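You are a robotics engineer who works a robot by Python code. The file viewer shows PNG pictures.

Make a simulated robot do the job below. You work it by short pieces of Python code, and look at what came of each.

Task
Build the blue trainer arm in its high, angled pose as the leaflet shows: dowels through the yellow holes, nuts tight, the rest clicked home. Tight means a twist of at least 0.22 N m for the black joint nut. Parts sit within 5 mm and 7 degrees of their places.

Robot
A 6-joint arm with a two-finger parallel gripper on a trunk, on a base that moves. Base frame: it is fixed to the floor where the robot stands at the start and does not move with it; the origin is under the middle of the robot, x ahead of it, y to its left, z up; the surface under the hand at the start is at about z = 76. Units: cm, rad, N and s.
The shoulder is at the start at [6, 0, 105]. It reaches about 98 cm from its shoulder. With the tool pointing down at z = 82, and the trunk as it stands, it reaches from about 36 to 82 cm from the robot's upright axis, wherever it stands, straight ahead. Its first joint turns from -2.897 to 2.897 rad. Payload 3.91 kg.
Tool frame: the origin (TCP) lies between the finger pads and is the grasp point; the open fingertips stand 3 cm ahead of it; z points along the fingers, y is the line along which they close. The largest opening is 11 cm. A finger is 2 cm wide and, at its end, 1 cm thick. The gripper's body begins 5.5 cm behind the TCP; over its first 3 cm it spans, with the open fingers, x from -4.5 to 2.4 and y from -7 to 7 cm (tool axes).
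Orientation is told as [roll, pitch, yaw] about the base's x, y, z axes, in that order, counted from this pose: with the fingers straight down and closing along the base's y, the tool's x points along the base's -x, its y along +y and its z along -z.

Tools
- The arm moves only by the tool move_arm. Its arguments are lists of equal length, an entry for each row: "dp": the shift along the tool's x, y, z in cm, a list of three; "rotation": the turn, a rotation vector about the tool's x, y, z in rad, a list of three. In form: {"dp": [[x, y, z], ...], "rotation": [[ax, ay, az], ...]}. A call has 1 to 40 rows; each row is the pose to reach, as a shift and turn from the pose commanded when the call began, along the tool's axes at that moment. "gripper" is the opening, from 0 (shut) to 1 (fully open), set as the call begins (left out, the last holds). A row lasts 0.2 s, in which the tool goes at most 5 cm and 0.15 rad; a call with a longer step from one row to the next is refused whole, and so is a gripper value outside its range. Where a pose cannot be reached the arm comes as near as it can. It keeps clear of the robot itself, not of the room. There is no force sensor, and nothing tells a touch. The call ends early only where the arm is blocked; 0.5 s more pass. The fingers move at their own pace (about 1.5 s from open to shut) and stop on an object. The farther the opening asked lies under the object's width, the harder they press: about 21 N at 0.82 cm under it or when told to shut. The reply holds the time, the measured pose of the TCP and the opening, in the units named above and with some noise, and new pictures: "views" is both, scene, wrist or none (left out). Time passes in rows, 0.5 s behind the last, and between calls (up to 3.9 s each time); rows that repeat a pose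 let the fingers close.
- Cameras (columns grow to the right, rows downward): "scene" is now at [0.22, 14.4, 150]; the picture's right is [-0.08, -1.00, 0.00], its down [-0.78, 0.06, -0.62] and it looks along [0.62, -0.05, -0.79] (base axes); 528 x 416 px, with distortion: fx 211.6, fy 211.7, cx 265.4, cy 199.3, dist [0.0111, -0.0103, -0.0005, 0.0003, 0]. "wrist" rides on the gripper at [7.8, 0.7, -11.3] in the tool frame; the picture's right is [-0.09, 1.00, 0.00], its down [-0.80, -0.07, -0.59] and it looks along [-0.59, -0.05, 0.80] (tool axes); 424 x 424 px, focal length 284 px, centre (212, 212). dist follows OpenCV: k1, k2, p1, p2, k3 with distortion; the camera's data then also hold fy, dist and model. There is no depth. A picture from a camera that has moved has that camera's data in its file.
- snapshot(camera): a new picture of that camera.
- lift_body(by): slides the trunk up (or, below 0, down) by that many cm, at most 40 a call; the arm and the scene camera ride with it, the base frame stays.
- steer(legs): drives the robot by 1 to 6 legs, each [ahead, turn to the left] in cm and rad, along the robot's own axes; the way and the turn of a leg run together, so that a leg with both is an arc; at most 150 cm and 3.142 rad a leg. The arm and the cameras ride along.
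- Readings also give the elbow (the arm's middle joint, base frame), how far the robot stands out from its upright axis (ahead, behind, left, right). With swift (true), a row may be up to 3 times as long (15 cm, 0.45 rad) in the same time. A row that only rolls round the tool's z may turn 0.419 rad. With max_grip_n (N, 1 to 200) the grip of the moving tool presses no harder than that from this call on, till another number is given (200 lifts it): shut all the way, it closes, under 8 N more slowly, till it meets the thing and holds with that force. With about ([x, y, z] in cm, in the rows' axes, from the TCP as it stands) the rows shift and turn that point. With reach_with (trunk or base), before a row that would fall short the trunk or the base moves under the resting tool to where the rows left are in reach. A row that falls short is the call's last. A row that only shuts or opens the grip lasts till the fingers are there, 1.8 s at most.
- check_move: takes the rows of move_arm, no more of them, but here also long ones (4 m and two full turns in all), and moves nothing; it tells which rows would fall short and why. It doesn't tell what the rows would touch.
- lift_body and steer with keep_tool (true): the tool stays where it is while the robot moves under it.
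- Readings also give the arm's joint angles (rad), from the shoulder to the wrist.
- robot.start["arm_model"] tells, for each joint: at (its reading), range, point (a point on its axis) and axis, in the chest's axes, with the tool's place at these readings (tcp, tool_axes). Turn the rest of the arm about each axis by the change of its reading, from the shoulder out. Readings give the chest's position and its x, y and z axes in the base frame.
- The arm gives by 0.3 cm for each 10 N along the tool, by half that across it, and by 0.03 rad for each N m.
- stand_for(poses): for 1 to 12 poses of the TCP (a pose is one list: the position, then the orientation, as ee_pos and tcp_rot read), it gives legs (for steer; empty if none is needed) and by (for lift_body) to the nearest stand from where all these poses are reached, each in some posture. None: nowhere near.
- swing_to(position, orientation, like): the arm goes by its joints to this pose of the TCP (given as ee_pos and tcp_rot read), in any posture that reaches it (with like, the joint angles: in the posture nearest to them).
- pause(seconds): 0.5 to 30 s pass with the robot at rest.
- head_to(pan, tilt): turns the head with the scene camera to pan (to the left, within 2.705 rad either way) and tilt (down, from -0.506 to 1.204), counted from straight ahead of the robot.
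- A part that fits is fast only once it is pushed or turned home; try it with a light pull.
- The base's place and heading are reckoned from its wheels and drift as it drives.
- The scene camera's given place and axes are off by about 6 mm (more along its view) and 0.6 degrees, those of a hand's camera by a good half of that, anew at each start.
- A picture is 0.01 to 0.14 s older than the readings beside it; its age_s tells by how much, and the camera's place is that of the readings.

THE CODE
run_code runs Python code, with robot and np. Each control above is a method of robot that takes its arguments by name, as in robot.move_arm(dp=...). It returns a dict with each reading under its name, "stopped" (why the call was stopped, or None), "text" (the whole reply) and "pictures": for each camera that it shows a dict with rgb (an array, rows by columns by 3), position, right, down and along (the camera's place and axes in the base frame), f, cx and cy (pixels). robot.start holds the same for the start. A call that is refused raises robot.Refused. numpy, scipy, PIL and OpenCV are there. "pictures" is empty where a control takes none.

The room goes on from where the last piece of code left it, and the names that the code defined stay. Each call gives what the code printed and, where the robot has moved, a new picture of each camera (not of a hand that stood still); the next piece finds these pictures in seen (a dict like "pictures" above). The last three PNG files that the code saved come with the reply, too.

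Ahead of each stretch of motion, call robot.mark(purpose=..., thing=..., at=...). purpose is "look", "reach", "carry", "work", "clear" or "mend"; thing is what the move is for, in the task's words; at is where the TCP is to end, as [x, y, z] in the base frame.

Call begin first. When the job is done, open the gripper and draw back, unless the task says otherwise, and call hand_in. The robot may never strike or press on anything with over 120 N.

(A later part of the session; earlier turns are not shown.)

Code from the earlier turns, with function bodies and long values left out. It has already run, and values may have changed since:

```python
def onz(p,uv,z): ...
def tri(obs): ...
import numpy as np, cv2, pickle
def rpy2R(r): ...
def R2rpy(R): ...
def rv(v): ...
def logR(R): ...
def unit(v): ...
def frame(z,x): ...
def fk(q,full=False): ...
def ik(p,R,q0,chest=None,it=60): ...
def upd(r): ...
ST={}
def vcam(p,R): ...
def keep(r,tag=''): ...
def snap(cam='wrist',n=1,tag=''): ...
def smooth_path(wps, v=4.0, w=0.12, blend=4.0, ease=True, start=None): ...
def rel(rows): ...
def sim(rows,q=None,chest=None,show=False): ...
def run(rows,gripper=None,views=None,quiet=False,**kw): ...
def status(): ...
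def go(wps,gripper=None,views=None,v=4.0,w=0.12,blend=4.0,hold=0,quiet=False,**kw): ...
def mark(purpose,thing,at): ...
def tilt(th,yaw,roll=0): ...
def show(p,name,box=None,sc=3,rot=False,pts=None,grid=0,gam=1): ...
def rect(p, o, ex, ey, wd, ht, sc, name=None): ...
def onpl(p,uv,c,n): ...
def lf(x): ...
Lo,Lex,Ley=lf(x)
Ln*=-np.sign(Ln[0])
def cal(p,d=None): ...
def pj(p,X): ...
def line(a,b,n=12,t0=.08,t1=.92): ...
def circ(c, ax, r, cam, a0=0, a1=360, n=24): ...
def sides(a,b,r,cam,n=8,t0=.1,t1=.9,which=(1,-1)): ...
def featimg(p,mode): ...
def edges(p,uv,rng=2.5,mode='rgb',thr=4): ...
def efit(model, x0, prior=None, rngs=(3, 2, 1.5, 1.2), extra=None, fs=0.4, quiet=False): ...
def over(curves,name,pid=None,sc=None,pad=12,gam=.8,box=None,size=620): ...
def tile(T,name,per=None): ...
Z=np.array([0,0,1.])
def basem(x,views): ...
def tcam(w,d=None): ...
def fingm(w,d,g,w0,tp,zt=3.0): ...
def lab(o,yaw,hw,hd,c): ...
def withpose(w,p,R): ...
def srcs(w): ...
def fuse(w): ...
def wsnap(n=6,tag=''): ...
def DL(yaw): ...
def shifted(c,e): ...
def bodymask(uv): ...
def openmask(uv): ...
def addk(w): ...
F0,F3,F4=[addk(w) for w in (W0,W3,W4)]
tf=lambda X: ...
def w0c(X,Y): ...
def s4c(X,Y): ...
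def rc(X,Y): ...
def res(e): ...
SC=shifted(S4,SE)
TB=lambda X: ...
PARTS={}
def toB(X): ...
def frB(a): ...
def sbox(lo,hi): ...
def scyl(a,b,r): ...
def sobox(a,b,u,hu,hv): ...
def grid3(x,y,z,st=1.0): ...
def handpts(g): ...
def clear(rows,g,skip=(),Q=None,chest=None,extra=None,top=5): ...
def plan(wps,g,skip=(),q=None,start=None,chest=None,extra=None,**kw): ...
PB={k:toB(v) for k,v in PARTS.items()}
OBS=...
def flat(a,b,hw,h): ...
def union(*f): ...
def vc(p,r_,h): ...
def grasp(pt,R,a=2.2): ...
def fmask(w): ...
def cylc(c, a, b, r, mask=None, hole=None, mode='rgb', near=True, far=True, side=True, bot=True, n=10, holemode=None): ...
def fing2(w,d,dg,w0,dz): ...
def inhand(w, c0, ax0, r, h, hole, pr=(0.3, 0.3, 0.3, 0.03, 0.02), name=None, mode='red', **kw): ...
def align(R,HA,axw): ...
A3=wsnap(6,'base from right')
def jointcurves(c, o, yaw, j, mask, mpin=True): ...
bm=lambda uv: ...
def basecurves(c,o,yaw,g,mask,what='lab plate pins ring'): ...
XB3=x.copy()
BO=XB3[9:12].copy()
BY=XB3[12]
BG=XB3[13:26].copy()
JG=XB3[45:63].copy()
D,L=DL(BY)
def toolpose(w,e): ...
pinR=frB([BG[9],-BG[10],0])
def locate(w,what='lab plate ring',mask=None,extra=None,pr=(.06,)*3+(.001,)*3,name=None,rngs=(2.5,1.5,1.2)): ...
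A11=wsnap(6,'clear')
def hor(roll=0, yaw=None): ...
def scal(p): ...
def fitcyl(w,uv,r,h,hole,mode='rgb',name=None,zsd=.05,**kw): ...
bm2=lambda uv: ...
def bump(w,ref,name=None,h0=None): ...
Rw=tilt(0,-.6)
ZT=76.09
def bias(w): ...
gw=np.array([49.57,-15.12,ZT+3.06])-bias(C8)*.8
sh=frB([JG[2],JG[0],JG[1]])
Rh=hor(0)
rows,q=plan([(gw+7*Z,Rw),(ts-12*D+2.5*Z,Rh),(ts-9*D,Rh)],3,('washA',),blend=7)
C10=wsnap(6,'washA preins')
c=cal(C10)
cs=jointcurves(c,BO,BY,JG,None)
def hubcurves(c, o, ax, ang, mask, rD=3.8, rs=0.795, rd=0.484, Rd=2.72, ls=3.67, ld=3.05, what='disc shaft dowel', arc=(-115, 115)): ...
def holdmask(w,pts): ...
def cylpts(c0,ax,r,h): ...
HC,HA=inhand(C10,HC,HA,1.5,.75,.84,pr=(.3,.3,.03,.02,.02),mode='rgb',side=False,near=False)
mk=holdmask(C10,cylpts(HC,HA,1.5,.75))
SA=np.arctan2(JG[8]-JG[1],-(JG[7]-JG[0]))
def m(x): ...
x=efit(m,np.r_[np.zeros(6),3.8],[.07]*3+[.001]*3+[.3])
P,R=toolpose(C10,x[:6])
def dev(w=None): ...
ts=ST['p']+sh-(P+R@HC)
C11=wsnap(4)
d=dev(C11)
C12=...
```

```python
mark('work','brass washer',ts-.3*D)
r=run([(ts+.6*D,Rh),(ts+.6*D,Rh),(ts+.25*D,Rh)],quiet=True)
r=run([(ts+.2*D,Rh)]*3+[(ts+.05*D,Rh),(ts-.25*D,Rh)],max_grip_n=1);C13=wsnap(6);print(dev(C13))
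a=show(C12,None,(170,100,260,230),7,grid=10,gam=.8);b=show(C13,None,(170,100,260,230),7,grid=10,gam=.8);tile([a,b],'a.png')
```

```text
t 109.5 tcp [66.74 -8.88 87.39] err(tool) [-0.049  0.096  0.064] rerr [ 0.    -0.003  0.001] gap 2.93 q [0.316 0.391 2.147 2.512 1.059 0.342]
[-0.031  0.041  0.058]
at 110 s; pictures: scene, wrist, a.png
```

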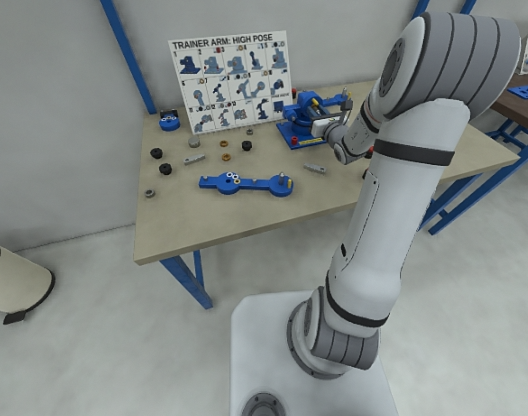

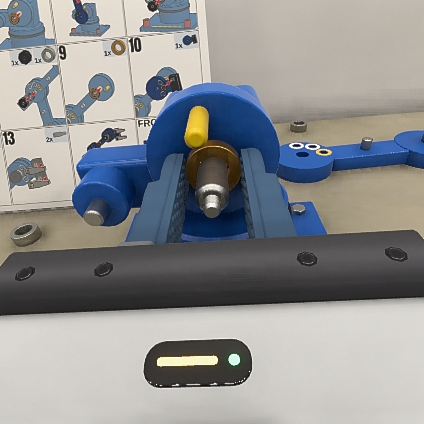

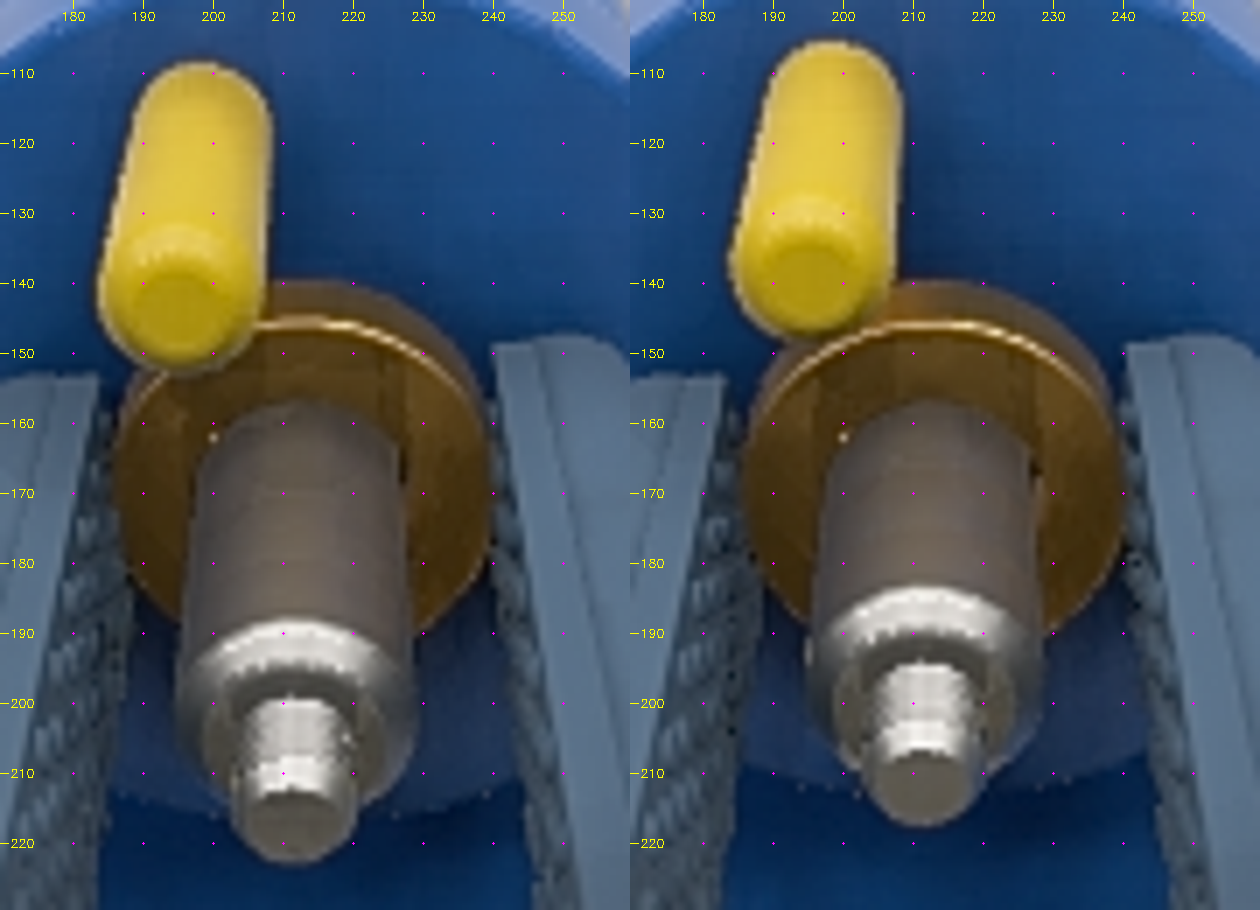

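```python
mark('mend','brass washer',ts)
r=run([(ts+h*D,Rh) for h in(-.4,-1.5,-3,-4.5,-5.5,-5.5,-4.7,-3.8,-2.8,-1.7,-.7,0,.5,.5,.2)],max_grip_n=200);print(dev())
mark('clear','brass washer',ts-10*D)
r=run([(ts+.15*D,Rh)],gripper=.36)
r=go([(ts-9*D,Rh)],v=3);C14=wsnap(6,'washer on');show(C14,'a.png',(140,50,424,210),4.5,grid=10,gam=.8)
OBS['wash1']=scyl([4.2,0,10.31],[4.97,0,10.31],1.5);OBS.pop('washA')
def pose(p,R):return [*map(float,p),*map(float,R2rpy(R))]
ps=[pose([*PARTS['ringC'][:2],79.2],tilt(.3,-.2)),pose([*PARTS['motC'][:2],80],tilt(.3,-.2)),pose([92.7,-20.5,79.5],tilt(0,BY+np.pi/2))]
print(robot.stand_for(poses=ps)['text'])
```

```text
t 112.7 tcp [66.95 -8.61 87.47] err(tool) [ 0.031 -0.121 -0.121] rerr [-0.001 -0.     0.001] gap 2.82 q [0.312 0.394 2.136 2.513 1.056 0.344]
[ 0.029  0.014 -0.043]
t 113.7 tcp [66.96 -8.62 87.47] err(tool) [ 0.031 -0.109 -0.064] rerr [ 0.001  0.    -0.001] gap 3.94 q [0.312 0.394 2.136 2.513 1.056 0.344]
t 115.2 tcp [ 58.22 -10.81  87.38] err(tool) [-0.059  0.091  0.078] rerr [0.001 0.    0.002] gap 3.94 q [0.443 0.264 2.361 2.405 1.173 0.337]
legs: [[0.0, -0.541], [43.73, 0.0], [0.0, 0.541]]
by: 0.0
at 115 s; pictures: scene, wrist, a.png
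```

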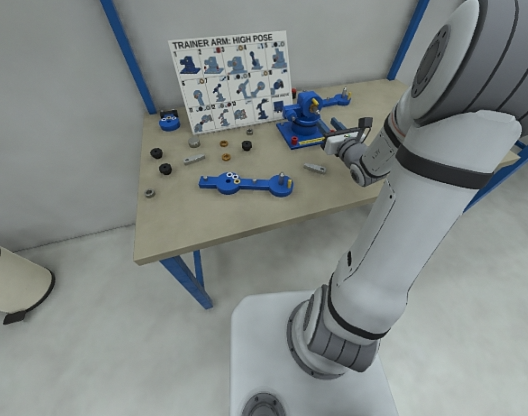

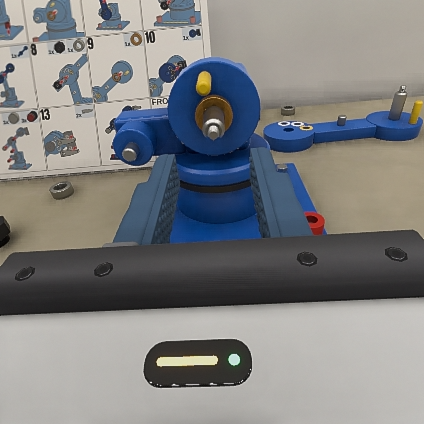

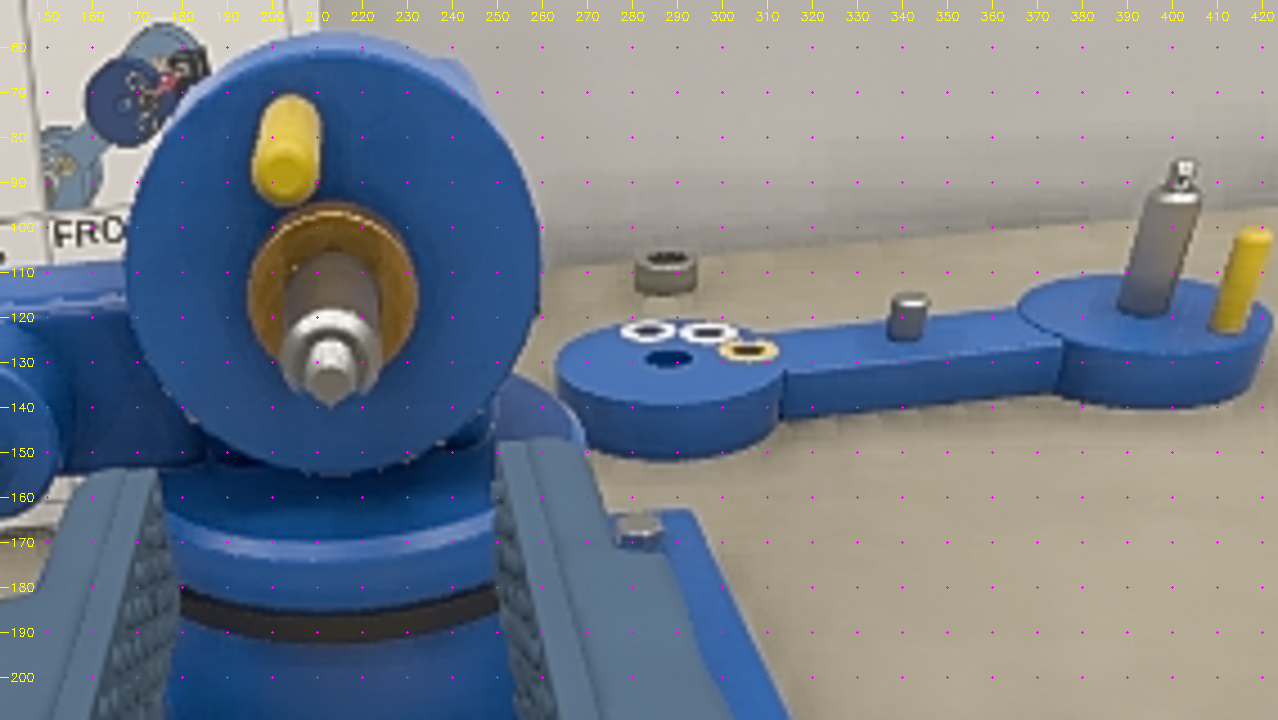

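```python
c14=cal(C14);c4=cal(F4);a11=cal(A11);c3=cal(F3)
def T(n,o):
    X,e=tri(o);print(n,X.round(2),toB(X).round(2),np.ravel(e));return X
uh=T('hole',[(c14,(288,129)),(c4,(219.6,225.4))]);uy=T('yellow',[(c14,(305.9,127.3)),(c4,(204.6,226.2))]);T('white1',[(c14,(297,123.3)),(c4,(209.6,231.2))]);T('white2',[(c14,(283.6,122.9)),(c4,(219.6,232.7))])
us=T('shaft',[(c14,(394,117.5)),(c4,(134.3,229.2)),(a11,(47,210))]);T('dowel',[(c14,(412,121.7)),(c4,(124,222.6))]);T('pin',[(c14,(341.7,115.8)),(c4,(177.2,231.3))])
T('ringC',[(c14,(287.7,106.8)),(c3,rc(895,63))])
print(onz(c14,(288,129),ZT+2),onz(c4,(219.6,225.4),ZT+2),onz(c14,(287.7,106.8),ZT+1.1))
a=show(F4,None,(105,195,250,250),9,grid=10,gam=.8);b=show(A11,None,(5,175,215,255),6.2,grid=10,gam=.8);tile([a,b],'a.png',per=1)
```

```text
hole [ 90.58 -14.12  78.11] [ 23.73 -10.53   0.87] [0.3 0.5 0.2 0.4]
yellow [ 91.75 -16.75  77.95] [ 24.29 -13.35   0.7 ] [0.2 0.4 0.2 0.3]
white1 [ 93.16 -15.41  78.08] [ 25.96 -12.37   0.83] [0.2 0.3 0.1 0.2]
white2 [ 93.26 -13.35  78.11] [ 26.52 -10.38   0.87] [0.2 0.3 0.1 0.2]
shaft [ 95.6  -29.58  78.02] [ 25.21 -26.72   0.77] [-0.3  0.3  0.1  0.1 -0.5  0.2]
dowel [ 93.47 -31.47  78.11] [ 22.71 -28.09   0.87] [0.3 0.5 0.2 0.4]
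pin [ 92.6  -21.74  79.29] [ 24.02 -18.41   2.05] [0.5 0.9 0.4 0.8]
ringC [104.06 -13.69  77.28] [ 36.98 -13.1    0.04] [-0.3  0.3 -0.2  0.2]
[ 90.835 -14.072  78.09 ] [ 90.485 -14.187  78.09 ] [104.51  -13.727  77.19 ]
at 115 s; pictures: a.png
```

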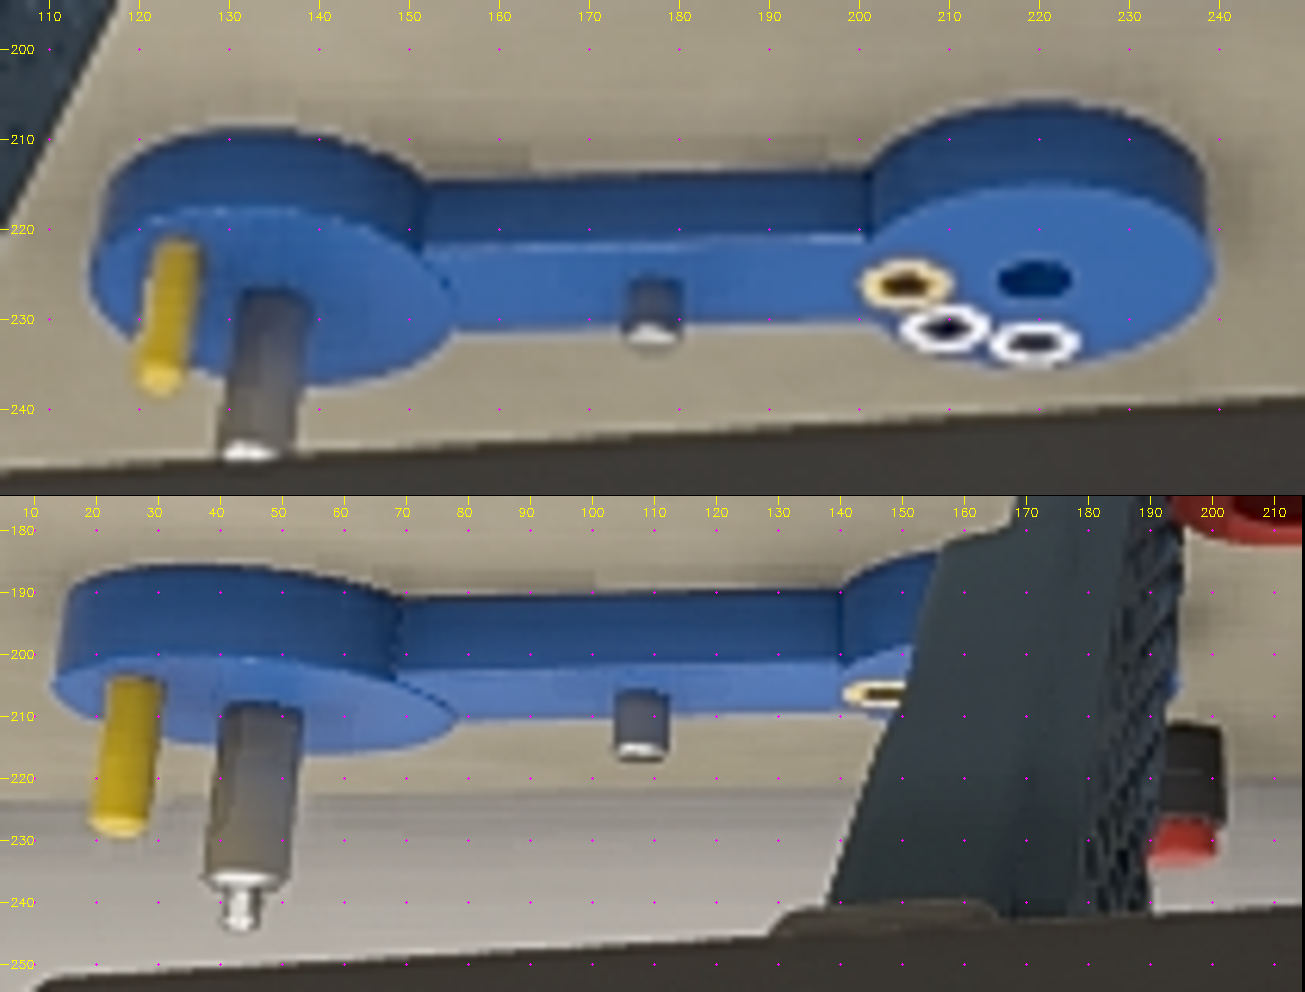

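```python
for z in (80,84,86,88,90):print(z,onz(SC,(270,293),z),onz(SC,(230,380),z),onz(SC,(394,410),z),onz(SC,(247,295),z),onz(SC,(231,313),z))
print([toB(onz(SC,uv,ZT)).round(1) for uv in[(168.5,289),(230,272),(300,252),(356,234.5)]])
PB['ringC']=np.array([37.0,-13.1,0]);PB['motC']=toB(np.array([100.4,-7.05,0]));PB['up_hole']=np.array([23.75,-10.5,0]);PB['up_shaft']=np.array([25,-26.65,0]);print(PB['motC'])
OBS['ringC']=vc(PB['ringC'],1.4,1.2);OBS['motC']=vc(PB['motC'],1.5,3.65)
OBS['upper']=union(flat(PB['up_hole'],PB['up_shaft'],1.8,3.2),vc(PB['up_hole'],3.8,2),vc(PB['up_shaft'],3.8,2),vc(PB['up_shaft'],.8,6.8),vc([22.7,-28.1],.5,5.1))
def chest(d0,l0,hd,z):
    p=frB([d0,l0,0]);p[2]=z;return p,rv([0,0,BY+hd])
def pw(b,h):
    p=frB([b[0],b[1],0]);p[2]=ZT+h;return p
def ev(p,R,g,ch,q0,skip=(),extra=None,top=4):
    q,e=ik(p,R,q0,ch,it=150);print('  q',q.round(2),'err',round(e,3),clear([(p,R)],g,skip,q,ch,extra,top));return q
for l0,cz in ((21.5,110),(14,108)):
    ch=chest(-49.3,l0,0,cz);print('stand',l0)
    for th,yw in ((28,-.35),(35,-.4)):
        R=tilt(np.radians(th),BY+yw);ev(grasp(pw(PB['ringC'],.9),R,2.5),R,4.2,ch,[.3,1.2,.6,0,.8,0],('ringC','table'))
    for th,yw in ((20,0),(25,.3),(25,-.1)):
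        R=tilt(np.radians(th),BY+yw);ev(grasp(pw(PB['motC'],2),R,2),R,4.2,ch,[.3,1.2,.6,0,.8,0],('motC','table'))
    uu=unit(frB(PB['up_shaft'])-frB(PB['up_hole']));R=frame(-Z,-uu);ev(pw(PB['up_hole'],3.2)+5.6*uu,R,5.2,ch,[.3,1.2,.6,0,.8,0],('upper','table'))
```

```text
80 [18.925 10.587 80.   ] [-0.766 22.458 80.   ] [ -9.461 -16.123  80.   ] [18.892 17.721 80.   ] [14.285 22.528 80.   ]
84 [17.879 10.784 84.   ] [-0.68  21.973 84.   ] [ -8.875 -14.39   84.   ] [17.847 17.508 84.   ] [13.506 22.038 84.   ]
86 [17.356 10.882 86.   ] [-0.637 21.73  86.   ] [ -8.582 -13.523  86.   ] [17.325 17.401 86.   ] [13.116 21.794 86.   ]
88 [16.832 10.981 88.   ] [-0.594 21.487 88.   ] [ -8.289 -12.657  88.   ] [16.803 17.295 88.   ] [12.727 21.549 88.   ]
90 [16.309 11.08  90.   ] [-0.551 21.245 90.   ] [ -7.996 -11.79   90.   ] [16.281 17.188 90.   ] [12.337 21.304 90.   ]
[array([-28.6,  60.7,  -1.2]), array([-29. ,  40.2,  -1.2]), array([-29.3,  13.9,  -1.2]), array([-29. , -10.1,  -1.2])]
[ 34.879  -5.816 -77.244]
stand 21.5
  q [ 0.41  1.52  0.44  0.05  0.69 -0.09] err 0.012 [(1.3, 'wall', 'body', 0), (1.4, 'motC*', 'finger', 0), (1.9, 'wall*', 'tip', 0), (2.7, 'leaflet', 'arm', 0)]
  q [ 0.41  1.46  0.63  0.01  0.45 -0.02] err 0.0 [(1.0, 'motC*', 'finger', 0), (1.7, 'leaflet', 'arm', 0), (1.8, 'wall*', 'tip', 0), (2.0, 'wall', 'body', 0)]
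  q [ 0.37  1.46  0.52  0.17  0.84 -0.46] err 0.0 [(-0.3, 'leafback', 'body', 0), (-0.2, 'leaflet', 'arm', 0), (2.9, 'ringC*', 'tip', 0), (3.0, 'leafback*', 'finger', 0)]
  q [ 0.41  1.47  0.54  0.38  0.84 -0.92] err 0.0 [(0.6, 'leafback', 'body', 0), (2.7, 'leaflet', 'house', 0), (2.9, 'ringC*', 'finger', 0), (3.1, 'leafback*', 'finger', 0)]
  q [ 0.37  1.37  0.74  0.19  0.62 -0.4 ] err 0.0 [(-0.8, 'leafback', 'body', 0), (-0.3, 'leaflet', 'arm', 0), (2.6, 'leafback*', 'finger', 0), (2.8, 'ringC*', 'tip', 0)]
  q [ 0.51  1.59  0.23 -0.    1.32  0.99] err 0.042 [(5.4, 'tower', 'arm', 0), (6.0, 'disc', 'arm', 0), (6.3, 'leaflet', 'cam', 0), (6.7, 'dowel', 'arm', 0)]
stand 14
  q [ 0.32  1.37  0.72 -0.02  0.56  0.05] err 0.0 [(1.3, 'wall', 'body', 0), (1.4, 'motC*', 'finger', 0), (1.9, 'wall*', 'tip', 0), (2.8, 'leaflet', 'arm', 0)]
  q [ 0.31  1.31  0.9  -0.16  0.33  0.22] err 0.0 [(1.0, 'motC*', 'finger', 0), (1.7, 'leaflet', 'arm', 0), (1.8, 'wall*', 'tip', 0), (2.0, 'wall', 'body', 0)]
  q [ 0.27  1.3   0.81  0.14  0.7  -0.37] err 0.0 [(-0.3, 'leafback', 'body', 0), (-0.2, 'leaflet', 'arm', 0), (2.9, 'ringC*', 'tip', 0), (3.0, 'leafback*', 'finger', 0)]
  q [ 0.32  1.3   0.85  0.4   0.68 -0.89] err 0.0 [(0.6, 'leafback', 'body', 0), (2.7, 'leaflet', 'house', 0), (2.9, 'ringC*', 'finger', 0), (3.1, 'leafback*', 'finger', 0)]
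  q [ 0.27  1.25  0.95  0.14  0.52 -0.28] err 0.0 [(-0.8, 'leafback', 'body', 0), (-0.3, 'leaflet', 'arm', 0), (2.6, 'leafback*', 'finger', 0), (2.8, 'ringC*', 'tip', 0)]
  q [ 0.42  1.32  0.76 -0.    1.07  1.07] err 0.0 [(6.3, 'leaflet', 'cam', 0), (7.4, 'ringC*', 'finger', 0), (8.0, 'plate*', 'finger', 0), (8.2, 'leafback', 'cam', 0)]
at 115 s; pictures: none, as the robot has not moved
```

```python
print([toB(onz(c14,uv,ZT)).round(1) for uv in[(268,107.5),(310,105),(360,101.5),(415,96.5)]],[toB(onz(cal(A11),uv,ZT)).round(1) for uv in[(80,223),(130,222.5)]],[toB(onz(cal(A3),uv,ZT)).round(1) for uv in[(202,201),(230,201)]])
PLAT=np.array([(17.4,-9.5),(17.4,17.4),(13.1,21.8),(13.1,-13.6),(-20,21.8),(-20,-13.6)])
def drive(legs,st):
    d,l,h=st;worst=-99
    for a,t in legs:
        for k in range(50):
            h+=t/100;d+=a/50*np.cos(h);l+=a/50*np.sin(h);h+=t/100
            worst=max(worst,(d+PLAT[:,0]*np.cos(h)-PLAT[:,1]*np.sin(h)).max())
        print('  ',round(d,1),round(l,1),round(h,3),'corner',round(worst,1))
st0=(*toB(ST['cp'])[:2],-BY);print(st0)
drive([[0,-.8],[8.5,0],[10,1.023]],st0)
show(A3,'a.png',(0,140,260,250),5,grid=10,gam=.8);
```

```text
[array([ 41.5, -10.1,  -1.2]), array([ 40.8, -18.4,  -1.2]), array([ 40.3, -28.1,  -1.2]), array([ 40.5, -38.7,  -1.2])] [array([ 40.7, -27.3,  -1.2]), array([ 41.1, -18.2,  -1.2])] [array([42. , -1.6, -1.2]), array([41.3,  5.2, -1.2])]
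(np.float64(-61.42091141444623), np.float64(23.312300084446758), np.float64(-0.2233946394237335))
   -61.4 23.3 -1.023 corner -36.0
   -57.0 16.1 -1.023 corner -31.6
   -48.7 11.4 -0.0 corner -29.7
at 115 s; pictures: a.png
```

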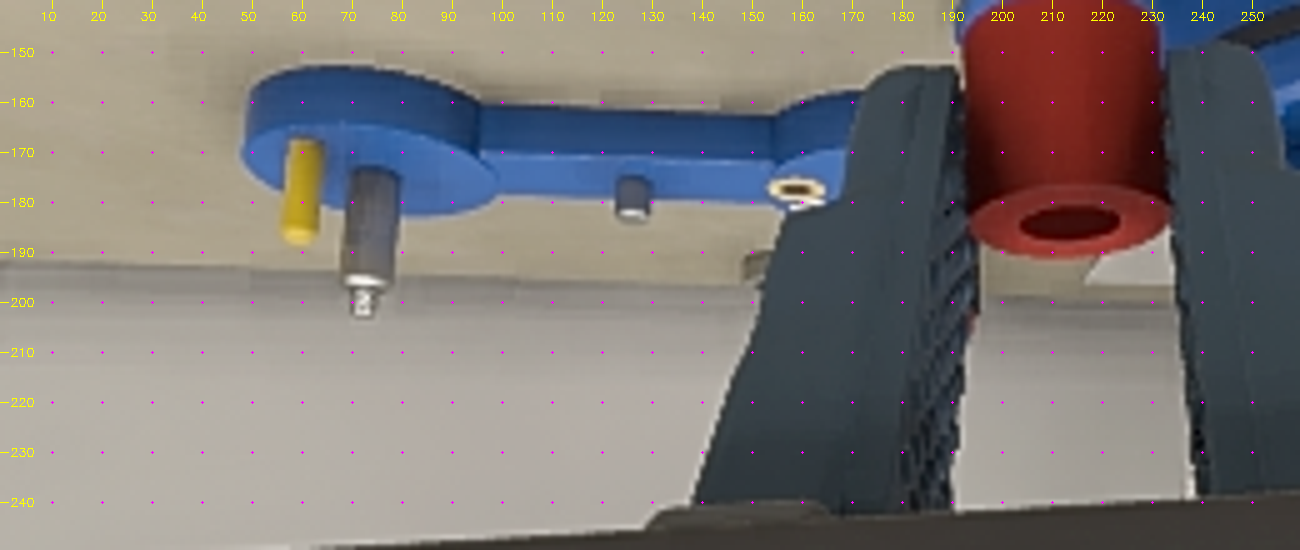

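```python
legs=[[0,-.85],[8.3,0],[9.2,1.073]];drive(legs,st0)
tp=(np.array([50,-12,101.]),tilt(np.radians(25),-.1))
rows,q=plan([(ST['p']-2*D+4*Z,Rh@rv([0,0,0])),tp],4,w=.14)
if sim(rows)['minJ6']>.25:
    mark('clear','brass washer',tp[0]);r=run(rows)
    mark('reach','motor',PARTS['motC'])
    r=robot.steer(legs=legs);upd(r);print(r['text'])
```

```text
-61.4 23.3 -1.073 corner -36.0
   -57.5 16.0 -1.073 corner -32.1
   -49.9 11.5 -0.0 corner -30.4
n 25 err 0.0 q [ 0.31 -0.1   1.79  0.1   1.02 -0.24] step [0.03 0.07 0.04 0.13 0.04 0.05] marg 0.19 2 minJ6 1.02 
    [(4.8, 'motA', 'house', 0), (5.4, 'stud*', 'tip', 0), (6.3, 'shaft*', 'tip', 0), (6.5, 'table', 'arm', 0), (6.8, 'dowel*', 'tip', 0)]
t 120.5 tcp [ 50.03 -12.02 100.9 ] err(tool) [ 0.013 -0.017  0.104] rerr [-0.002  0.003 -0.002] gap 3.94 q [ 0.304 -0.094  1.789  0.099  1.025 -0.239]
t: 126.9
ee_pos: [65.55, -11.46, 101.05]
tcp_rot: [-0.002, -0.441, 0.116]
finger_gap: 3.94
joint angles: [0.305, -0.098, 0.0, 1.792, 0.103, 1.018, -0.244]
elbow: [19.67, -9.21, 120.69]
trunk travel left (down, up): [-22.6, 38.4]
robot x, y, heading: [13.93, -9.86, 0.209]
stands out: [52.4, 26.0, 26.3, 26.3]
chest position: [14.09, -10.32, 80.07]
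chest axes: [[0.9774, 0.2113, -0.0002], [-0.2113, 0.9774, 0.0], [0.0001, 0.0, 1.0]]
head pan, tilt: [-0.077, 0.904]
at 127 s; pictures: scene, wrist
```

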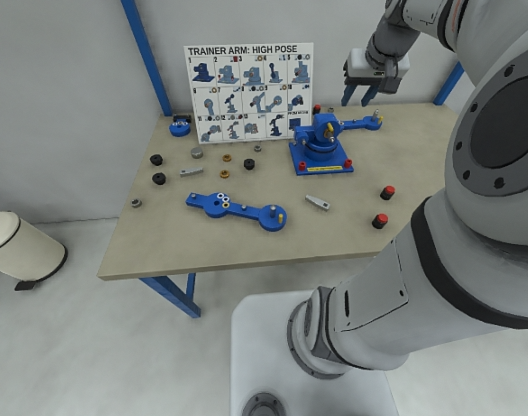

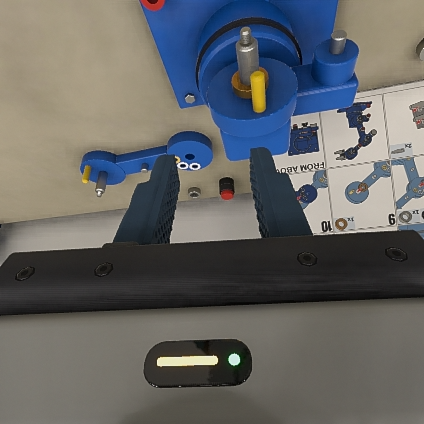

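```python
def resync():
    ST['p']=ST['mp'].copy();ST['R']=ST['mR'].copy();w=wsnap(6,'resync');ST['p']=w['P'].copy();ST['R']=w['Rt'].copy();return w
D1=resync()
def setB(o,y):
    global BO,BY,D,L
    BO=np.array(o,float);BY=float(y);D,L=DL(BY)
def register(ws,extra,pr=(1,1,.06,.02),name=None,rngs=(6,4,2.5,1.5,1.2),x0=None):
    mks=[w.get('mask') or fmask(w) for w in ws]
    def m(x):
        out=[]
        for i,w in enumerate(ws):out+=extra(shifted(cal(w),x[4+6*i:10+6*i]),x[:3],x[3],mks[i])
        return out
    x=efit(m,np.r_[x0 if x0 is not None else np.r_[BO,BY],np.zeros(6*len(ws))],list(pr)+([.04]*3+[.0008]*3)*len(ws),rngs=rngs,quiet=True)
    n=sum(k[2].sum() for k in efit.M);nn=sum(len(k[2]) for k in efit.M)
    print('shift',x[:3]-BO,round(x[3]-BY,4),'sd',efit.sd[:4],'rms',np.sqrt((efit.r[:nn]**2).sum()/n).round(2),n,nn)
    if name:over(m(x),name,size=1100 if len(ws)==1 else 700)
    return x
def ex1(c,o,y,mk):
    Dd,Ll=DL(y);P=lambda d,l,z:o+d*Dd+l*Ll+z*Z
    out=hubcurves(c,P(JG[2],JG[0],JG[1]),Dd,SA,mk,what='dowel')+[(c,k,'blue',mk) for k in sides(P(4.0,JG[0],JG[1]),P(1.5,JG[0],JG[1]),.795,c,8)]+jointcurves(c,o,y,JG,mk)[-3:]
    out+=[(c,circ(P(BG[8],0,BG[7]),Z,BG[6],c,-60,-15,10),'blue',mk),(c,circ(P(BG[8],0,BG[7]),Z,BG[6],c,15,60,10),'blue',mk),(c,line(P(3,-BG[2],0),P(14.5,-BG[2],0)),'blue',mk),(c,line(P(BG[4],-BG[2],0),P(BG[4],-6,0),6),'blue',mk),(c,line(P(1,BG[2],0),P(5,BG[2],0)),'blue',mk)]
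    return out
x=register([D1],ex1,name='a.png')
S6=scal(snap('scene',6));print([(ST['cR'].T@(onz(S6,uv,ZT)-ST['cp'])).round(1) for uv in[(230,264.5),(300,258),(105,276)]])
```

```text
shift [-0.068  0.209  0.065] 0.0034 sd [0.063 0.05  0.054 0.002] rms 0.26 90.0 103
[array([20.4, 20.4, -4. ]), array([20.8,  3.7, -4. ]), array([19.9, 48.5, -4. ])]
at 127 s; pictures: a.png
```

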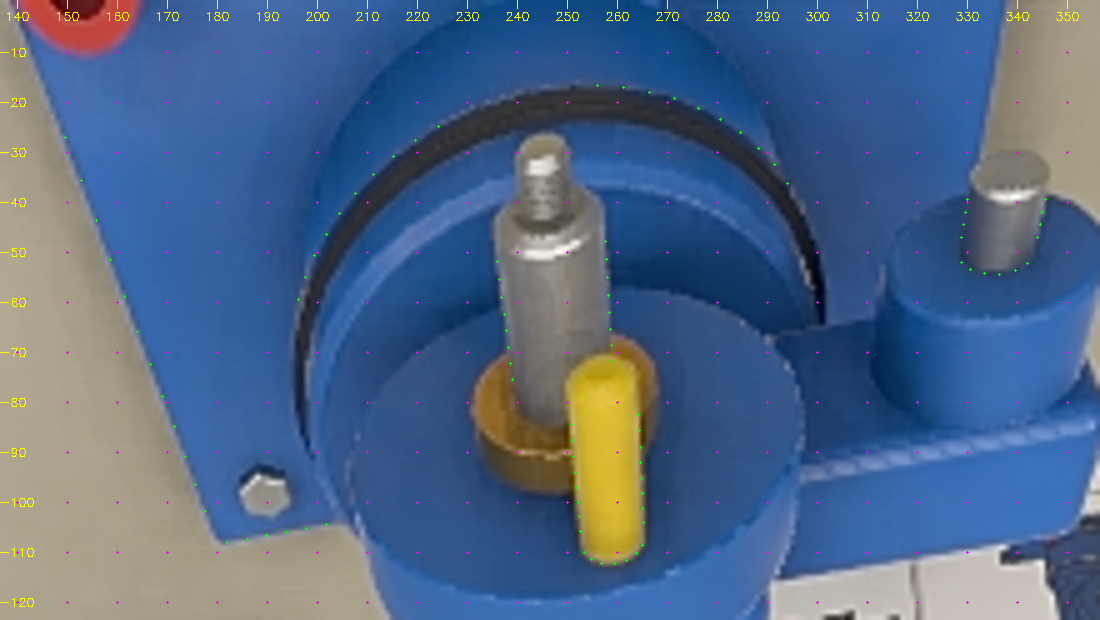

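```python
setB([x[0],x[1],BO[2]],x[3])
uv=np.array([(286.6,333),(289,315),(298,304),(290,354),(300,369),(312,377),(326,379.3),(338,376)])
for z in (78,82,85,87,89,91):
    X=onz(SC,uv,z);rr=np.linalg.norm(X[:,:2]-[6,.05],axis=1);print(z,rr.mean().round(2),rr.std().round(2))
OBS['wall']=sbox([41,-100,-70],[60,100,150]);OBS['leafback']=sobox([38,22.4,-1.2],[33,22.4,25],np.array([0,1.,0]),21.3,.5)
d1=cal(D1);print(toB(onz(d1,(226.7,195),ZT+3.6)),toB(onz(d1,(195.5,193),ZT+1.15)))
for cz in (105,110):
    ch=(np.r_[ST['cp'][:2],cz],ST['cR']);print(cz)
    for th,yw in ((25,-.1),(30,-.1),(30,.15)):
        R=tilt(np.radians(th),BY+yw);ev(grasp(pw(PB['ringC'],.9),R,2.5),R,4.2,ch,[.3,1.2,.6,0,.8,0],('ringC','table','motC'))
    for th,yw in ((20,.3),(25,.5),(25,.7),(30,.6)):
        R=tilt(np.radians(th),BY+yw);ev(grasp(pw(PB['motC'],2),R,2),R,4.2,ch,[.3,1.2,.6,0,.8,0],('motC','table'))
```

```text
78 8.32 1.06
82 8.22 0.66
85 8.18 0.39
87 8.17 0.23
89 8.18 0.12
91 8.2 0.18
[34.858 -6.1    2.446] [ 36.56  -12.684  -0.004]
105
  q [ 0.29  1.33  0.69  0.13  0.69 -0.29] err 0.0 [(2.6, 'wall', 'body', 0), (2.6, 'wall*', 'tip', 0), (4.8, 'upper', 'cam', 0), (5.5, 'leaflet', 'arm', 0)]
  q [ 0.29  1.28  0.84  0.21  0.52 -0.36] err 0.0 [(2.6, 'wall*', 'tip', 0), (3.4, 'wall', 'body', 0), (3.6, 'upper', 'cam', 0), (5.7, 'leaflet', 'arm', 0)]
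  q [ 0.33  1.32  0.76  0.41  0.64 -0.77] err 0.0 [(2.4, 'wall*', 'tip', 0), (3.0, 'wall', 'body', 0), (3.6, 'upper', 'cam', 0), (6.2, 'upper*', 'finger', 0)]
  q [ 0.23  1.27  0.79  0.25  0.8  -0.7 ] err 0.0 [(0.9, 'leafback', 'body', 0), (1.8, 'leaflet', 'arm', 0), (2.4, 'wall', 'body', 0), (2.9, 'ringC*', 'finger', 0)]
  q [ 0.27  1.27  0.82  0.43  0.79 -1.05] err 0.0 [(1.9, 'wall', 'body', 0), (2.6, 'ringC*', 'finger', 0), (2.9, 'leafback', 'body', 0), (3.1, 'leaflet', 'house', 0)]
  q [ 0.28  1.33  0.68  0.46  0.94 -1.24] err 0.0 [(0.8, 'wall', 'body', 0), (2.5, 'ringC*', 'finger', 0), (3.1, 'wall*', 'tip', 0), (3.8, 'leaflet', 'body', 0)]
  q [ 0.29  1.27  0.84  0.59  0.78 -1.28] err 0.0 [(1.9, 'wall', 'body', 0), (2.4, 'ringC*', 'finger', 0), (3.2, 'wall*', 'tip', 0), (3.7, 'leaflet', 'body', 0)]
110
  q [ 0.29  1.43  0.62  0.14  0.66 -0.29] err 0.0 [(2.6, 'wall', 'body', 0), (2.6, 'wall*', 'tip', 0), (4.8, 'upper', 'cam', 0), (5.6, 'leaflet', 'arm', 0)]
  q [ 0.29  1.37  0.78  0.22  0.48 -0.38] err 0.0 [(2.6, 'wall*', 'tip', 0), (3.4, 'wall', 'body', 0), (3.6, 'upper', 'cam', 0), (5.7, 'leaflet', 'arm', 0)]
  q [ 0.33  1.42  0.69  0.43  0.61 -0.79] err 0.0 [(2.4, 'wall*', 'tip', 0), (3.0, 'wall', 'body', 0), (3.6, 'upper', 'cam', 0), (6.2, 'upper*', 'finger', 0)]
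  q [ 0.23  1.36  0.74  0.26  0.76 -0.71] err 0.0 [(0.9, 'leafback', 'body', 0), (1.8, 'leaflet', 'arm', 0), (2.4, 'wall', 'body', 0), (2.9, 'ringC*', 'finger', 0)]
  q [ 0.27  1.36  0.76  0.45  0.75 -1.07] err 0.0 [(1.9, 'wall', 'body', 0), (2.6, 'ringC*', 'finger', 0), (2.9, 'leafback', 'body', 0), (3.1, 'leaflet', 'house', 0)]
  q [ 0.28  1.43  0.61  0.47  0.91 -1.25] err 0.0 [(0.8, 'wall', 'body', 0), (2.5, 'ringC*', 'finger', 0), (3.1, 'wall*', 'tip', 0), (3.8, 'leaflet', 'body', 0)]
  q [ 0.29  1.36  0.78  0.61  0.75 -1.31] err 0.0 [(1.9, 'wall', 'body', 0), (2.4, 'ringC*', 'finger', 0), (3.2, 'wall*', 'tip', 0), (3.7, 'leaflet', 'body', 0)]
at 127 s; pictures: none, as the robot has not moved
```

```python
PB['motC']=np.array([34.87,-5.95,0]);PB['ringC']=np.array([36.7,-12.85,0]);OBS['ringC']=vc(PB['ringC'],1.4,1.2);OBS['motC']=vc(PB['motC'],1.5,3.65)
Rm=tilt(np.radians(27),BY+.42);gm=grasp(pw(PB['motC'],1.9),Rm,2.1);pre=gm-4*Rm[:,2]+1.5*Z
mark('reach','motor',gm)
r=robot.lift_body(by=25,keep_tool=True);upd(r);status();print(ST['cp'])
w=wsnap(1);ST['p']=ST['p']+.5*(w['P']-ST['p'])
rows,q=plan([(frB([20,-12,22]),tilt(np.radians(27),BY+.2)),(pre-3*Rm[:,2]+3*Z,Rm),(pre,Rm)],4.4,blend=7)
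if clear(rows,4.4)[0][0]>1.5:
    r=run(rows,gripper=.4);D2=wsnap(6,'motC pre');show(D2,'a.png',(0,0,424,250),3.2,rot=True,gam=.8)
```

```text
t 131.0 tcp [ 65.44 -11.39 100.81] err(tool) [0.172 0.081 0.113] rerr [-0.001 -0.001 -0.001] gap 3.94 q [ 0.305  0.138  2.26   0.276  0.325 -0.452]
[ 14.05 -10.45 104.94]
n 13 err 0.0 q [ 0.28  1.11  1.01  0.48  0.71 -1.03] step [0.02 0.1  0.13 0.06 0.06 0.11] marg 0.31 2 minJ6 0.32 
    [(1.4, 'leaflet', 'body', 10), (2.6, 'motC*', 'tip', 12), (3.7, 'leafback', 'body', 12), (4.3, 'wall', 'body', 12), (5.2, 'ringC*', 'tip', 12)]
at 131 s; pictures: scene, wrist
```

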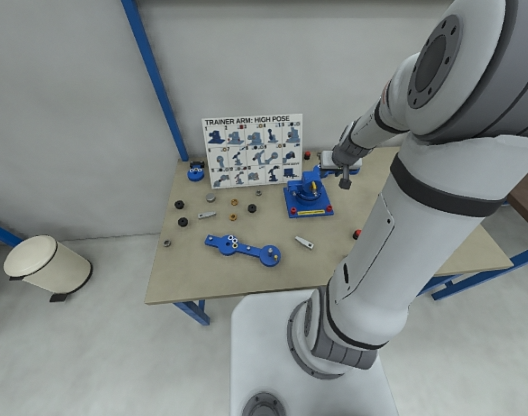

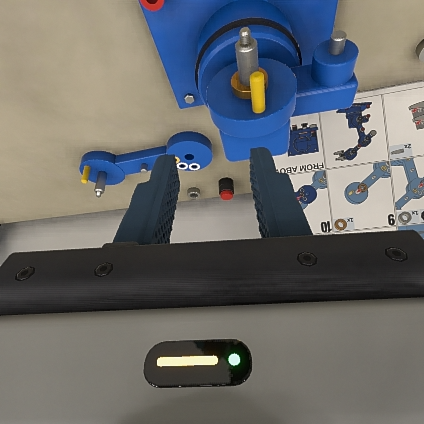

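```python
E=frB([[17.3+t*15.7,1.1,-1.5+t*26.5] for t in np.linspace(0,1,14)]);show(D1,'a.png',(180,90,340,240),6,grid=10,gam=.8,pts=pj(d1,E))
pre=gm-3.5*Rm[:,2]+1.3*Z-.7*L
rows,q=plan([(frB([20,-13.5,21]),tilt(np.radians(27),BY+.25)),(pre-3*Rm[:,2]+2*Z-2*L,Rm),(pre,Rm)],4.4,blend=7)
```

```text
n 13 err 0.0 q [ 0.29  1.13  0.99  0.48  0.72 -1.04] step [0.02 0.1  0.14 0.07 0.06 0.13] marg 0.31 2 minJ6 0.32 
    [(1.9, 'motC*', 'tip', 12), (2.4, 'leaflet', 'body', 12), (3.9, 'leafback', 'body', 12), (4.1, 'wall', 'body', 12), (4.3, 'ringC*', 'tip', 12)]
at 131 s; pictures: a.png
```

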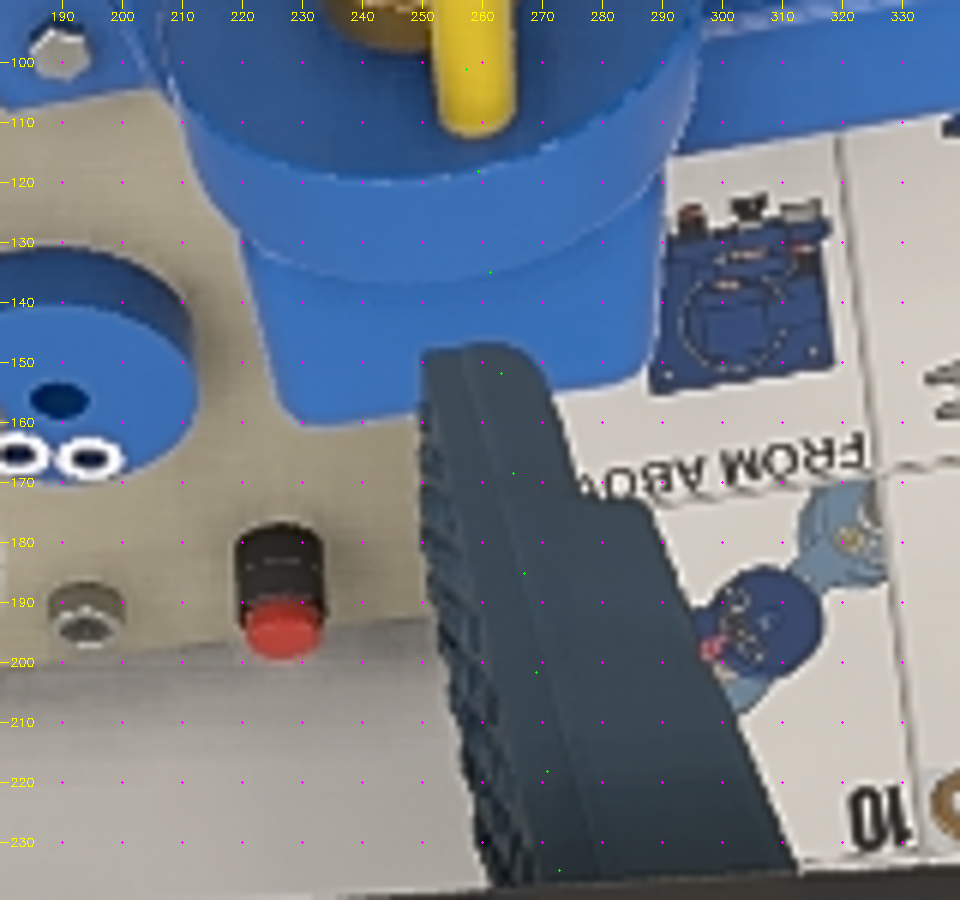

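```python
BOn,BYn=BO.copy(),BY;setB(XB3[9:12],XB3[12])
print(toB(onpl(c3,[rc(752,30),rc(778,228)],Lo,Ln)),toB(onpl(c14,[(208,3),(210.5,50)],Lo,Ln)));lmin=toB(onpl(c3,[rc(752,30),rc(778,228)],Lo,Ln))[:,1].min()
setB(BOn,BYn)
if lmin>.5:
    r=run(rows,gripper=.42);D2=wsnap(6,'motC pre');show(D2,'a.png',(0,0,424,250),3.2,rot=True,gam=.8)
```

```text
[[24.778  0.307  9.892]
 [19.97   0.53   1.743]] [[29.15   0.238 17.305]
 [26.095  0.328 12.126]]
at 131 s; pictures: none, as the robot has not moved
```

```python
OBS['leaflet']=sobox([17.7,22,-1.5],[33.6,22,25],np.array([0,1.,0]),21.8,.5);OBS['leafback']=sobox([38,22,-1.2],[33.6,22,25],np.array([0,1.,0]),21.8,.5)
Rm=tilt(np.radians(29),BY+.55);gm=grasp(pw(PB['motC'],2.0),Rm,2.1);pre=gm-3.8*Rm[:,2]+1.0*Z-.5*L
rows,q=plan([(frB([20,-14,21]),tilt(np.radians(28),BY+.3)),(pre-3*Rm[:,2]+2*Z-2*L,Rm),(pre,Rm)],4.4,blend=7)
plan([(gm,Rm)],4.4,('motC','table'),q,start=rows[-1])
if clear(rows,4.4)[0][0]>1.7:
    r=run(rows,gripper=.42);D2=wsnap(6,'motC pre');show(D2,'a.png',(0,0,424,250),3.2,rot=True,gam=.8)
```

```text
n 13 err 0.0 q [ 0.31  1.15  0.96  0.56  0.78 -1.23] step [0.03 0.11 0.15 0.08 0.07 0.15] marg 0.31 2 minJ6 0.32 
    [(1.9, 'leaflet', 'body', 12), (2.0, 'motC*', 'tip', 12), (3.7, 'wall', 'body', 12), (4.2, 'ringC*', 'tip', 12), (4.9, 'table*', 'tip', 12)]
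n 2 err 0.0 q [ 0.29  1.26  0.86  0.56  0.76 -1.21] step [0.01 0.05 0.05 0.   0.01 0.01] marg 0.8 1 minJ6 0.76 
    [(1.8, 'leaflet', 'body', 0), (2.1, 'ringC*', 'finger', 1), (2.2, 'wall', 'body', 1), (3.3, 'wall*', 'tip', 1), (3.6, 'leafback', 'body', 1)]
t 134.4 tcp [98.33 -9.17 84.13] err(tool) [0.005 0.189 0.135] rerr [-0.001 -0.002 -0.002] gap 4.63 q [ 0.314  1.147  0.965  0.567  0.771 -1.241]
at 134 s; pictures: scene, wrist, a.png
```

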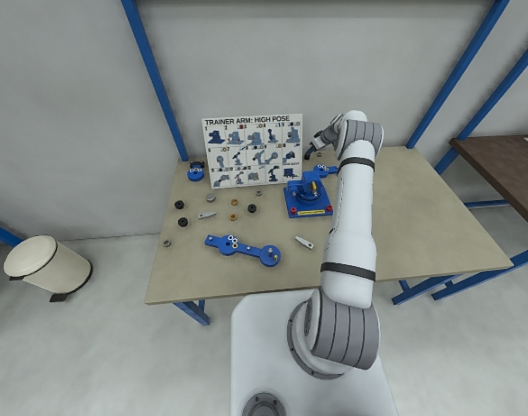

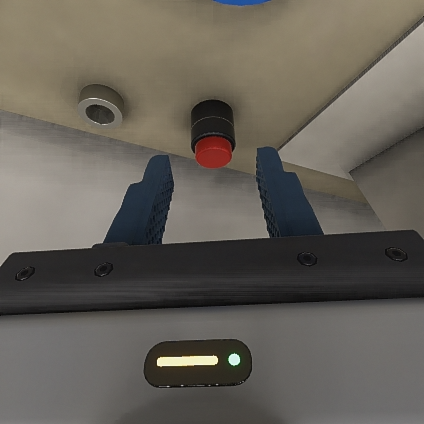

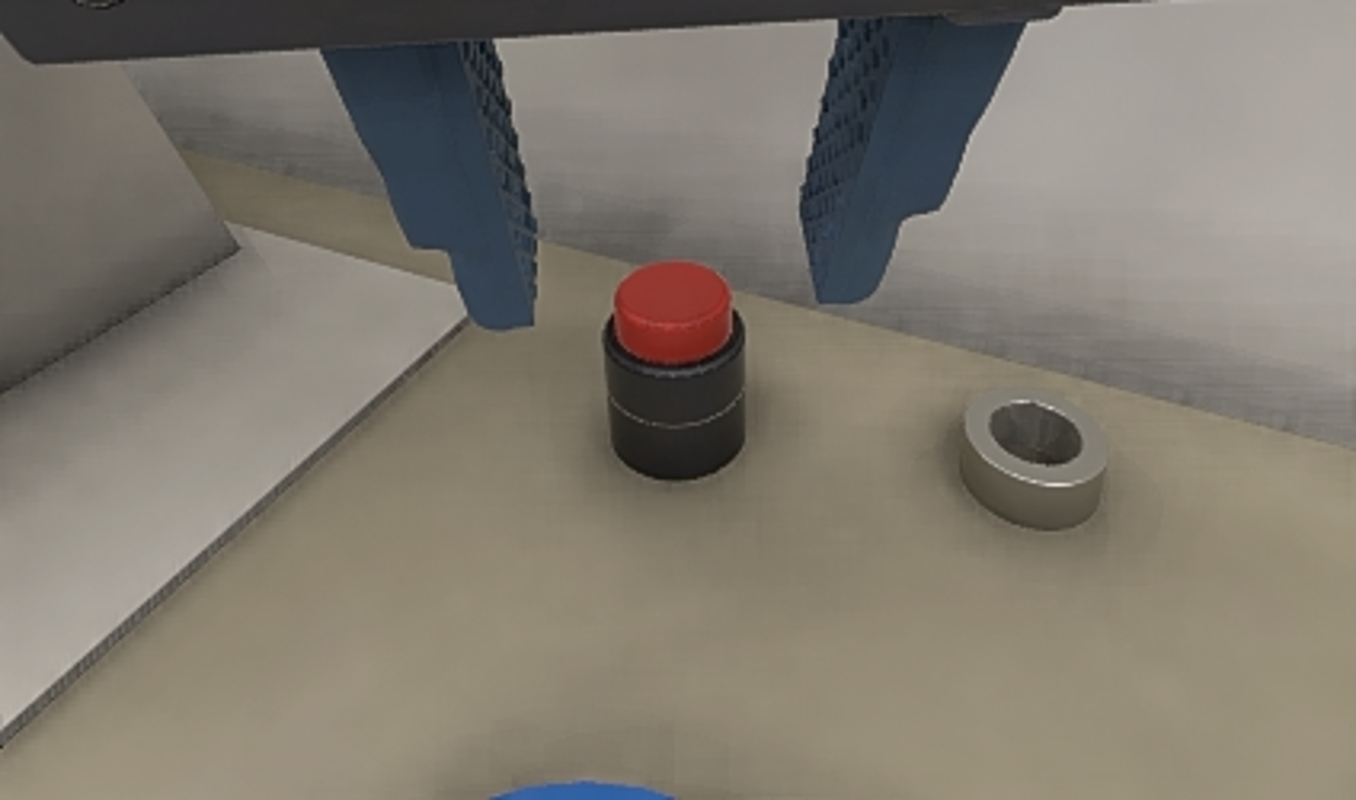

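```python
def motcurves(c,b,ax,mk,side=True):
    return cylc(c,b,b+2.7*ax,1.478,mk,far=False,near=False,n=14,side=side)+cylc(c,b+2.7*ax,b+3.6*ax,1.147,mk,bot=False,side=False,near=False,mode='red',n=14)
def fitmot(w,uv,name=None,zsd=.1):
    c=cal(w);X=onz(c,uv,ZT+3.6);mk=fmask(w);x=efit(lambda x:motcurves(c,x,Z,mk),[X[0],X[1],ZT],[1,1,zsd])
    if name:over(motcurves(c,x,Z,mk),name,pad=20)
    return x
Xm=fitmot(D2,(213.2,157.5));c=cal(D2);X=onz(c,(100,114),ZT+1.2)
f=lambda x:cylc(c,np.r_[x[:2],Xm[2]],np.r_[x[:2],Xm[2]+x[2]],x[3],None,x[4],n=14,near=False)
xr=efit(f,[X[0],X[1],1.2,1.3,.84]);over(f(xr)+motcurves(c,Xm,Z,None),'a.png',size=1200);print(toB(Xm),toB(np.r_[xr[:2],0]),bias(D2))
PB['ringC']=toB(np.r_[xr[:2],ZT])
gm=grasp([Xm[0],Xm[1],ZT+1.95],Rm,2.1)-.7*bias(D2)
mark('reach','motor',gm)
r=go([(gm-1.5*Rm[:,2]+.1*Z,Rm),(gm,Rm)],v=2.2,blend=1,gripper=.38)
r=run([(gm,Rm)],gripper=0);D3=wsnap(6,'motC held')
```

```text
fit [100.842  -6.96   76.071] 
 sd [0.025 0.022 0.028] rms 0.14 n 42 / 42
fit [104.166 -13.434   1.164   1.331   0.851] 
 sd [0.016 0.007 0.018 0.009 0.007] rms 0.29 n 60 / 64
[35.329 -6.164 -1.173] [ 37.112 -13.219 -77.244] [-0.069  0.032 -0.074]
t 136.0 tcp [100.13  -7.68  79.88] err(tool) [0.035 0.036 0.036] rerr [-0.001 -0.002 -0.002] gap 4.15 q [ 0.291  1.272  0.822  0.553  0.775 -1.203]
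t 136.8 tcp [100.15  -7.68  79.85] err(tool) [0.037 0.022 0.069] rerr [-0.001 -0.002 -0.002] gap 2.88 q [ 0.291  1.274  0.82   0.552  0.777 -1.203]
at 137 s; pictures: scene, wrist, a.png
```

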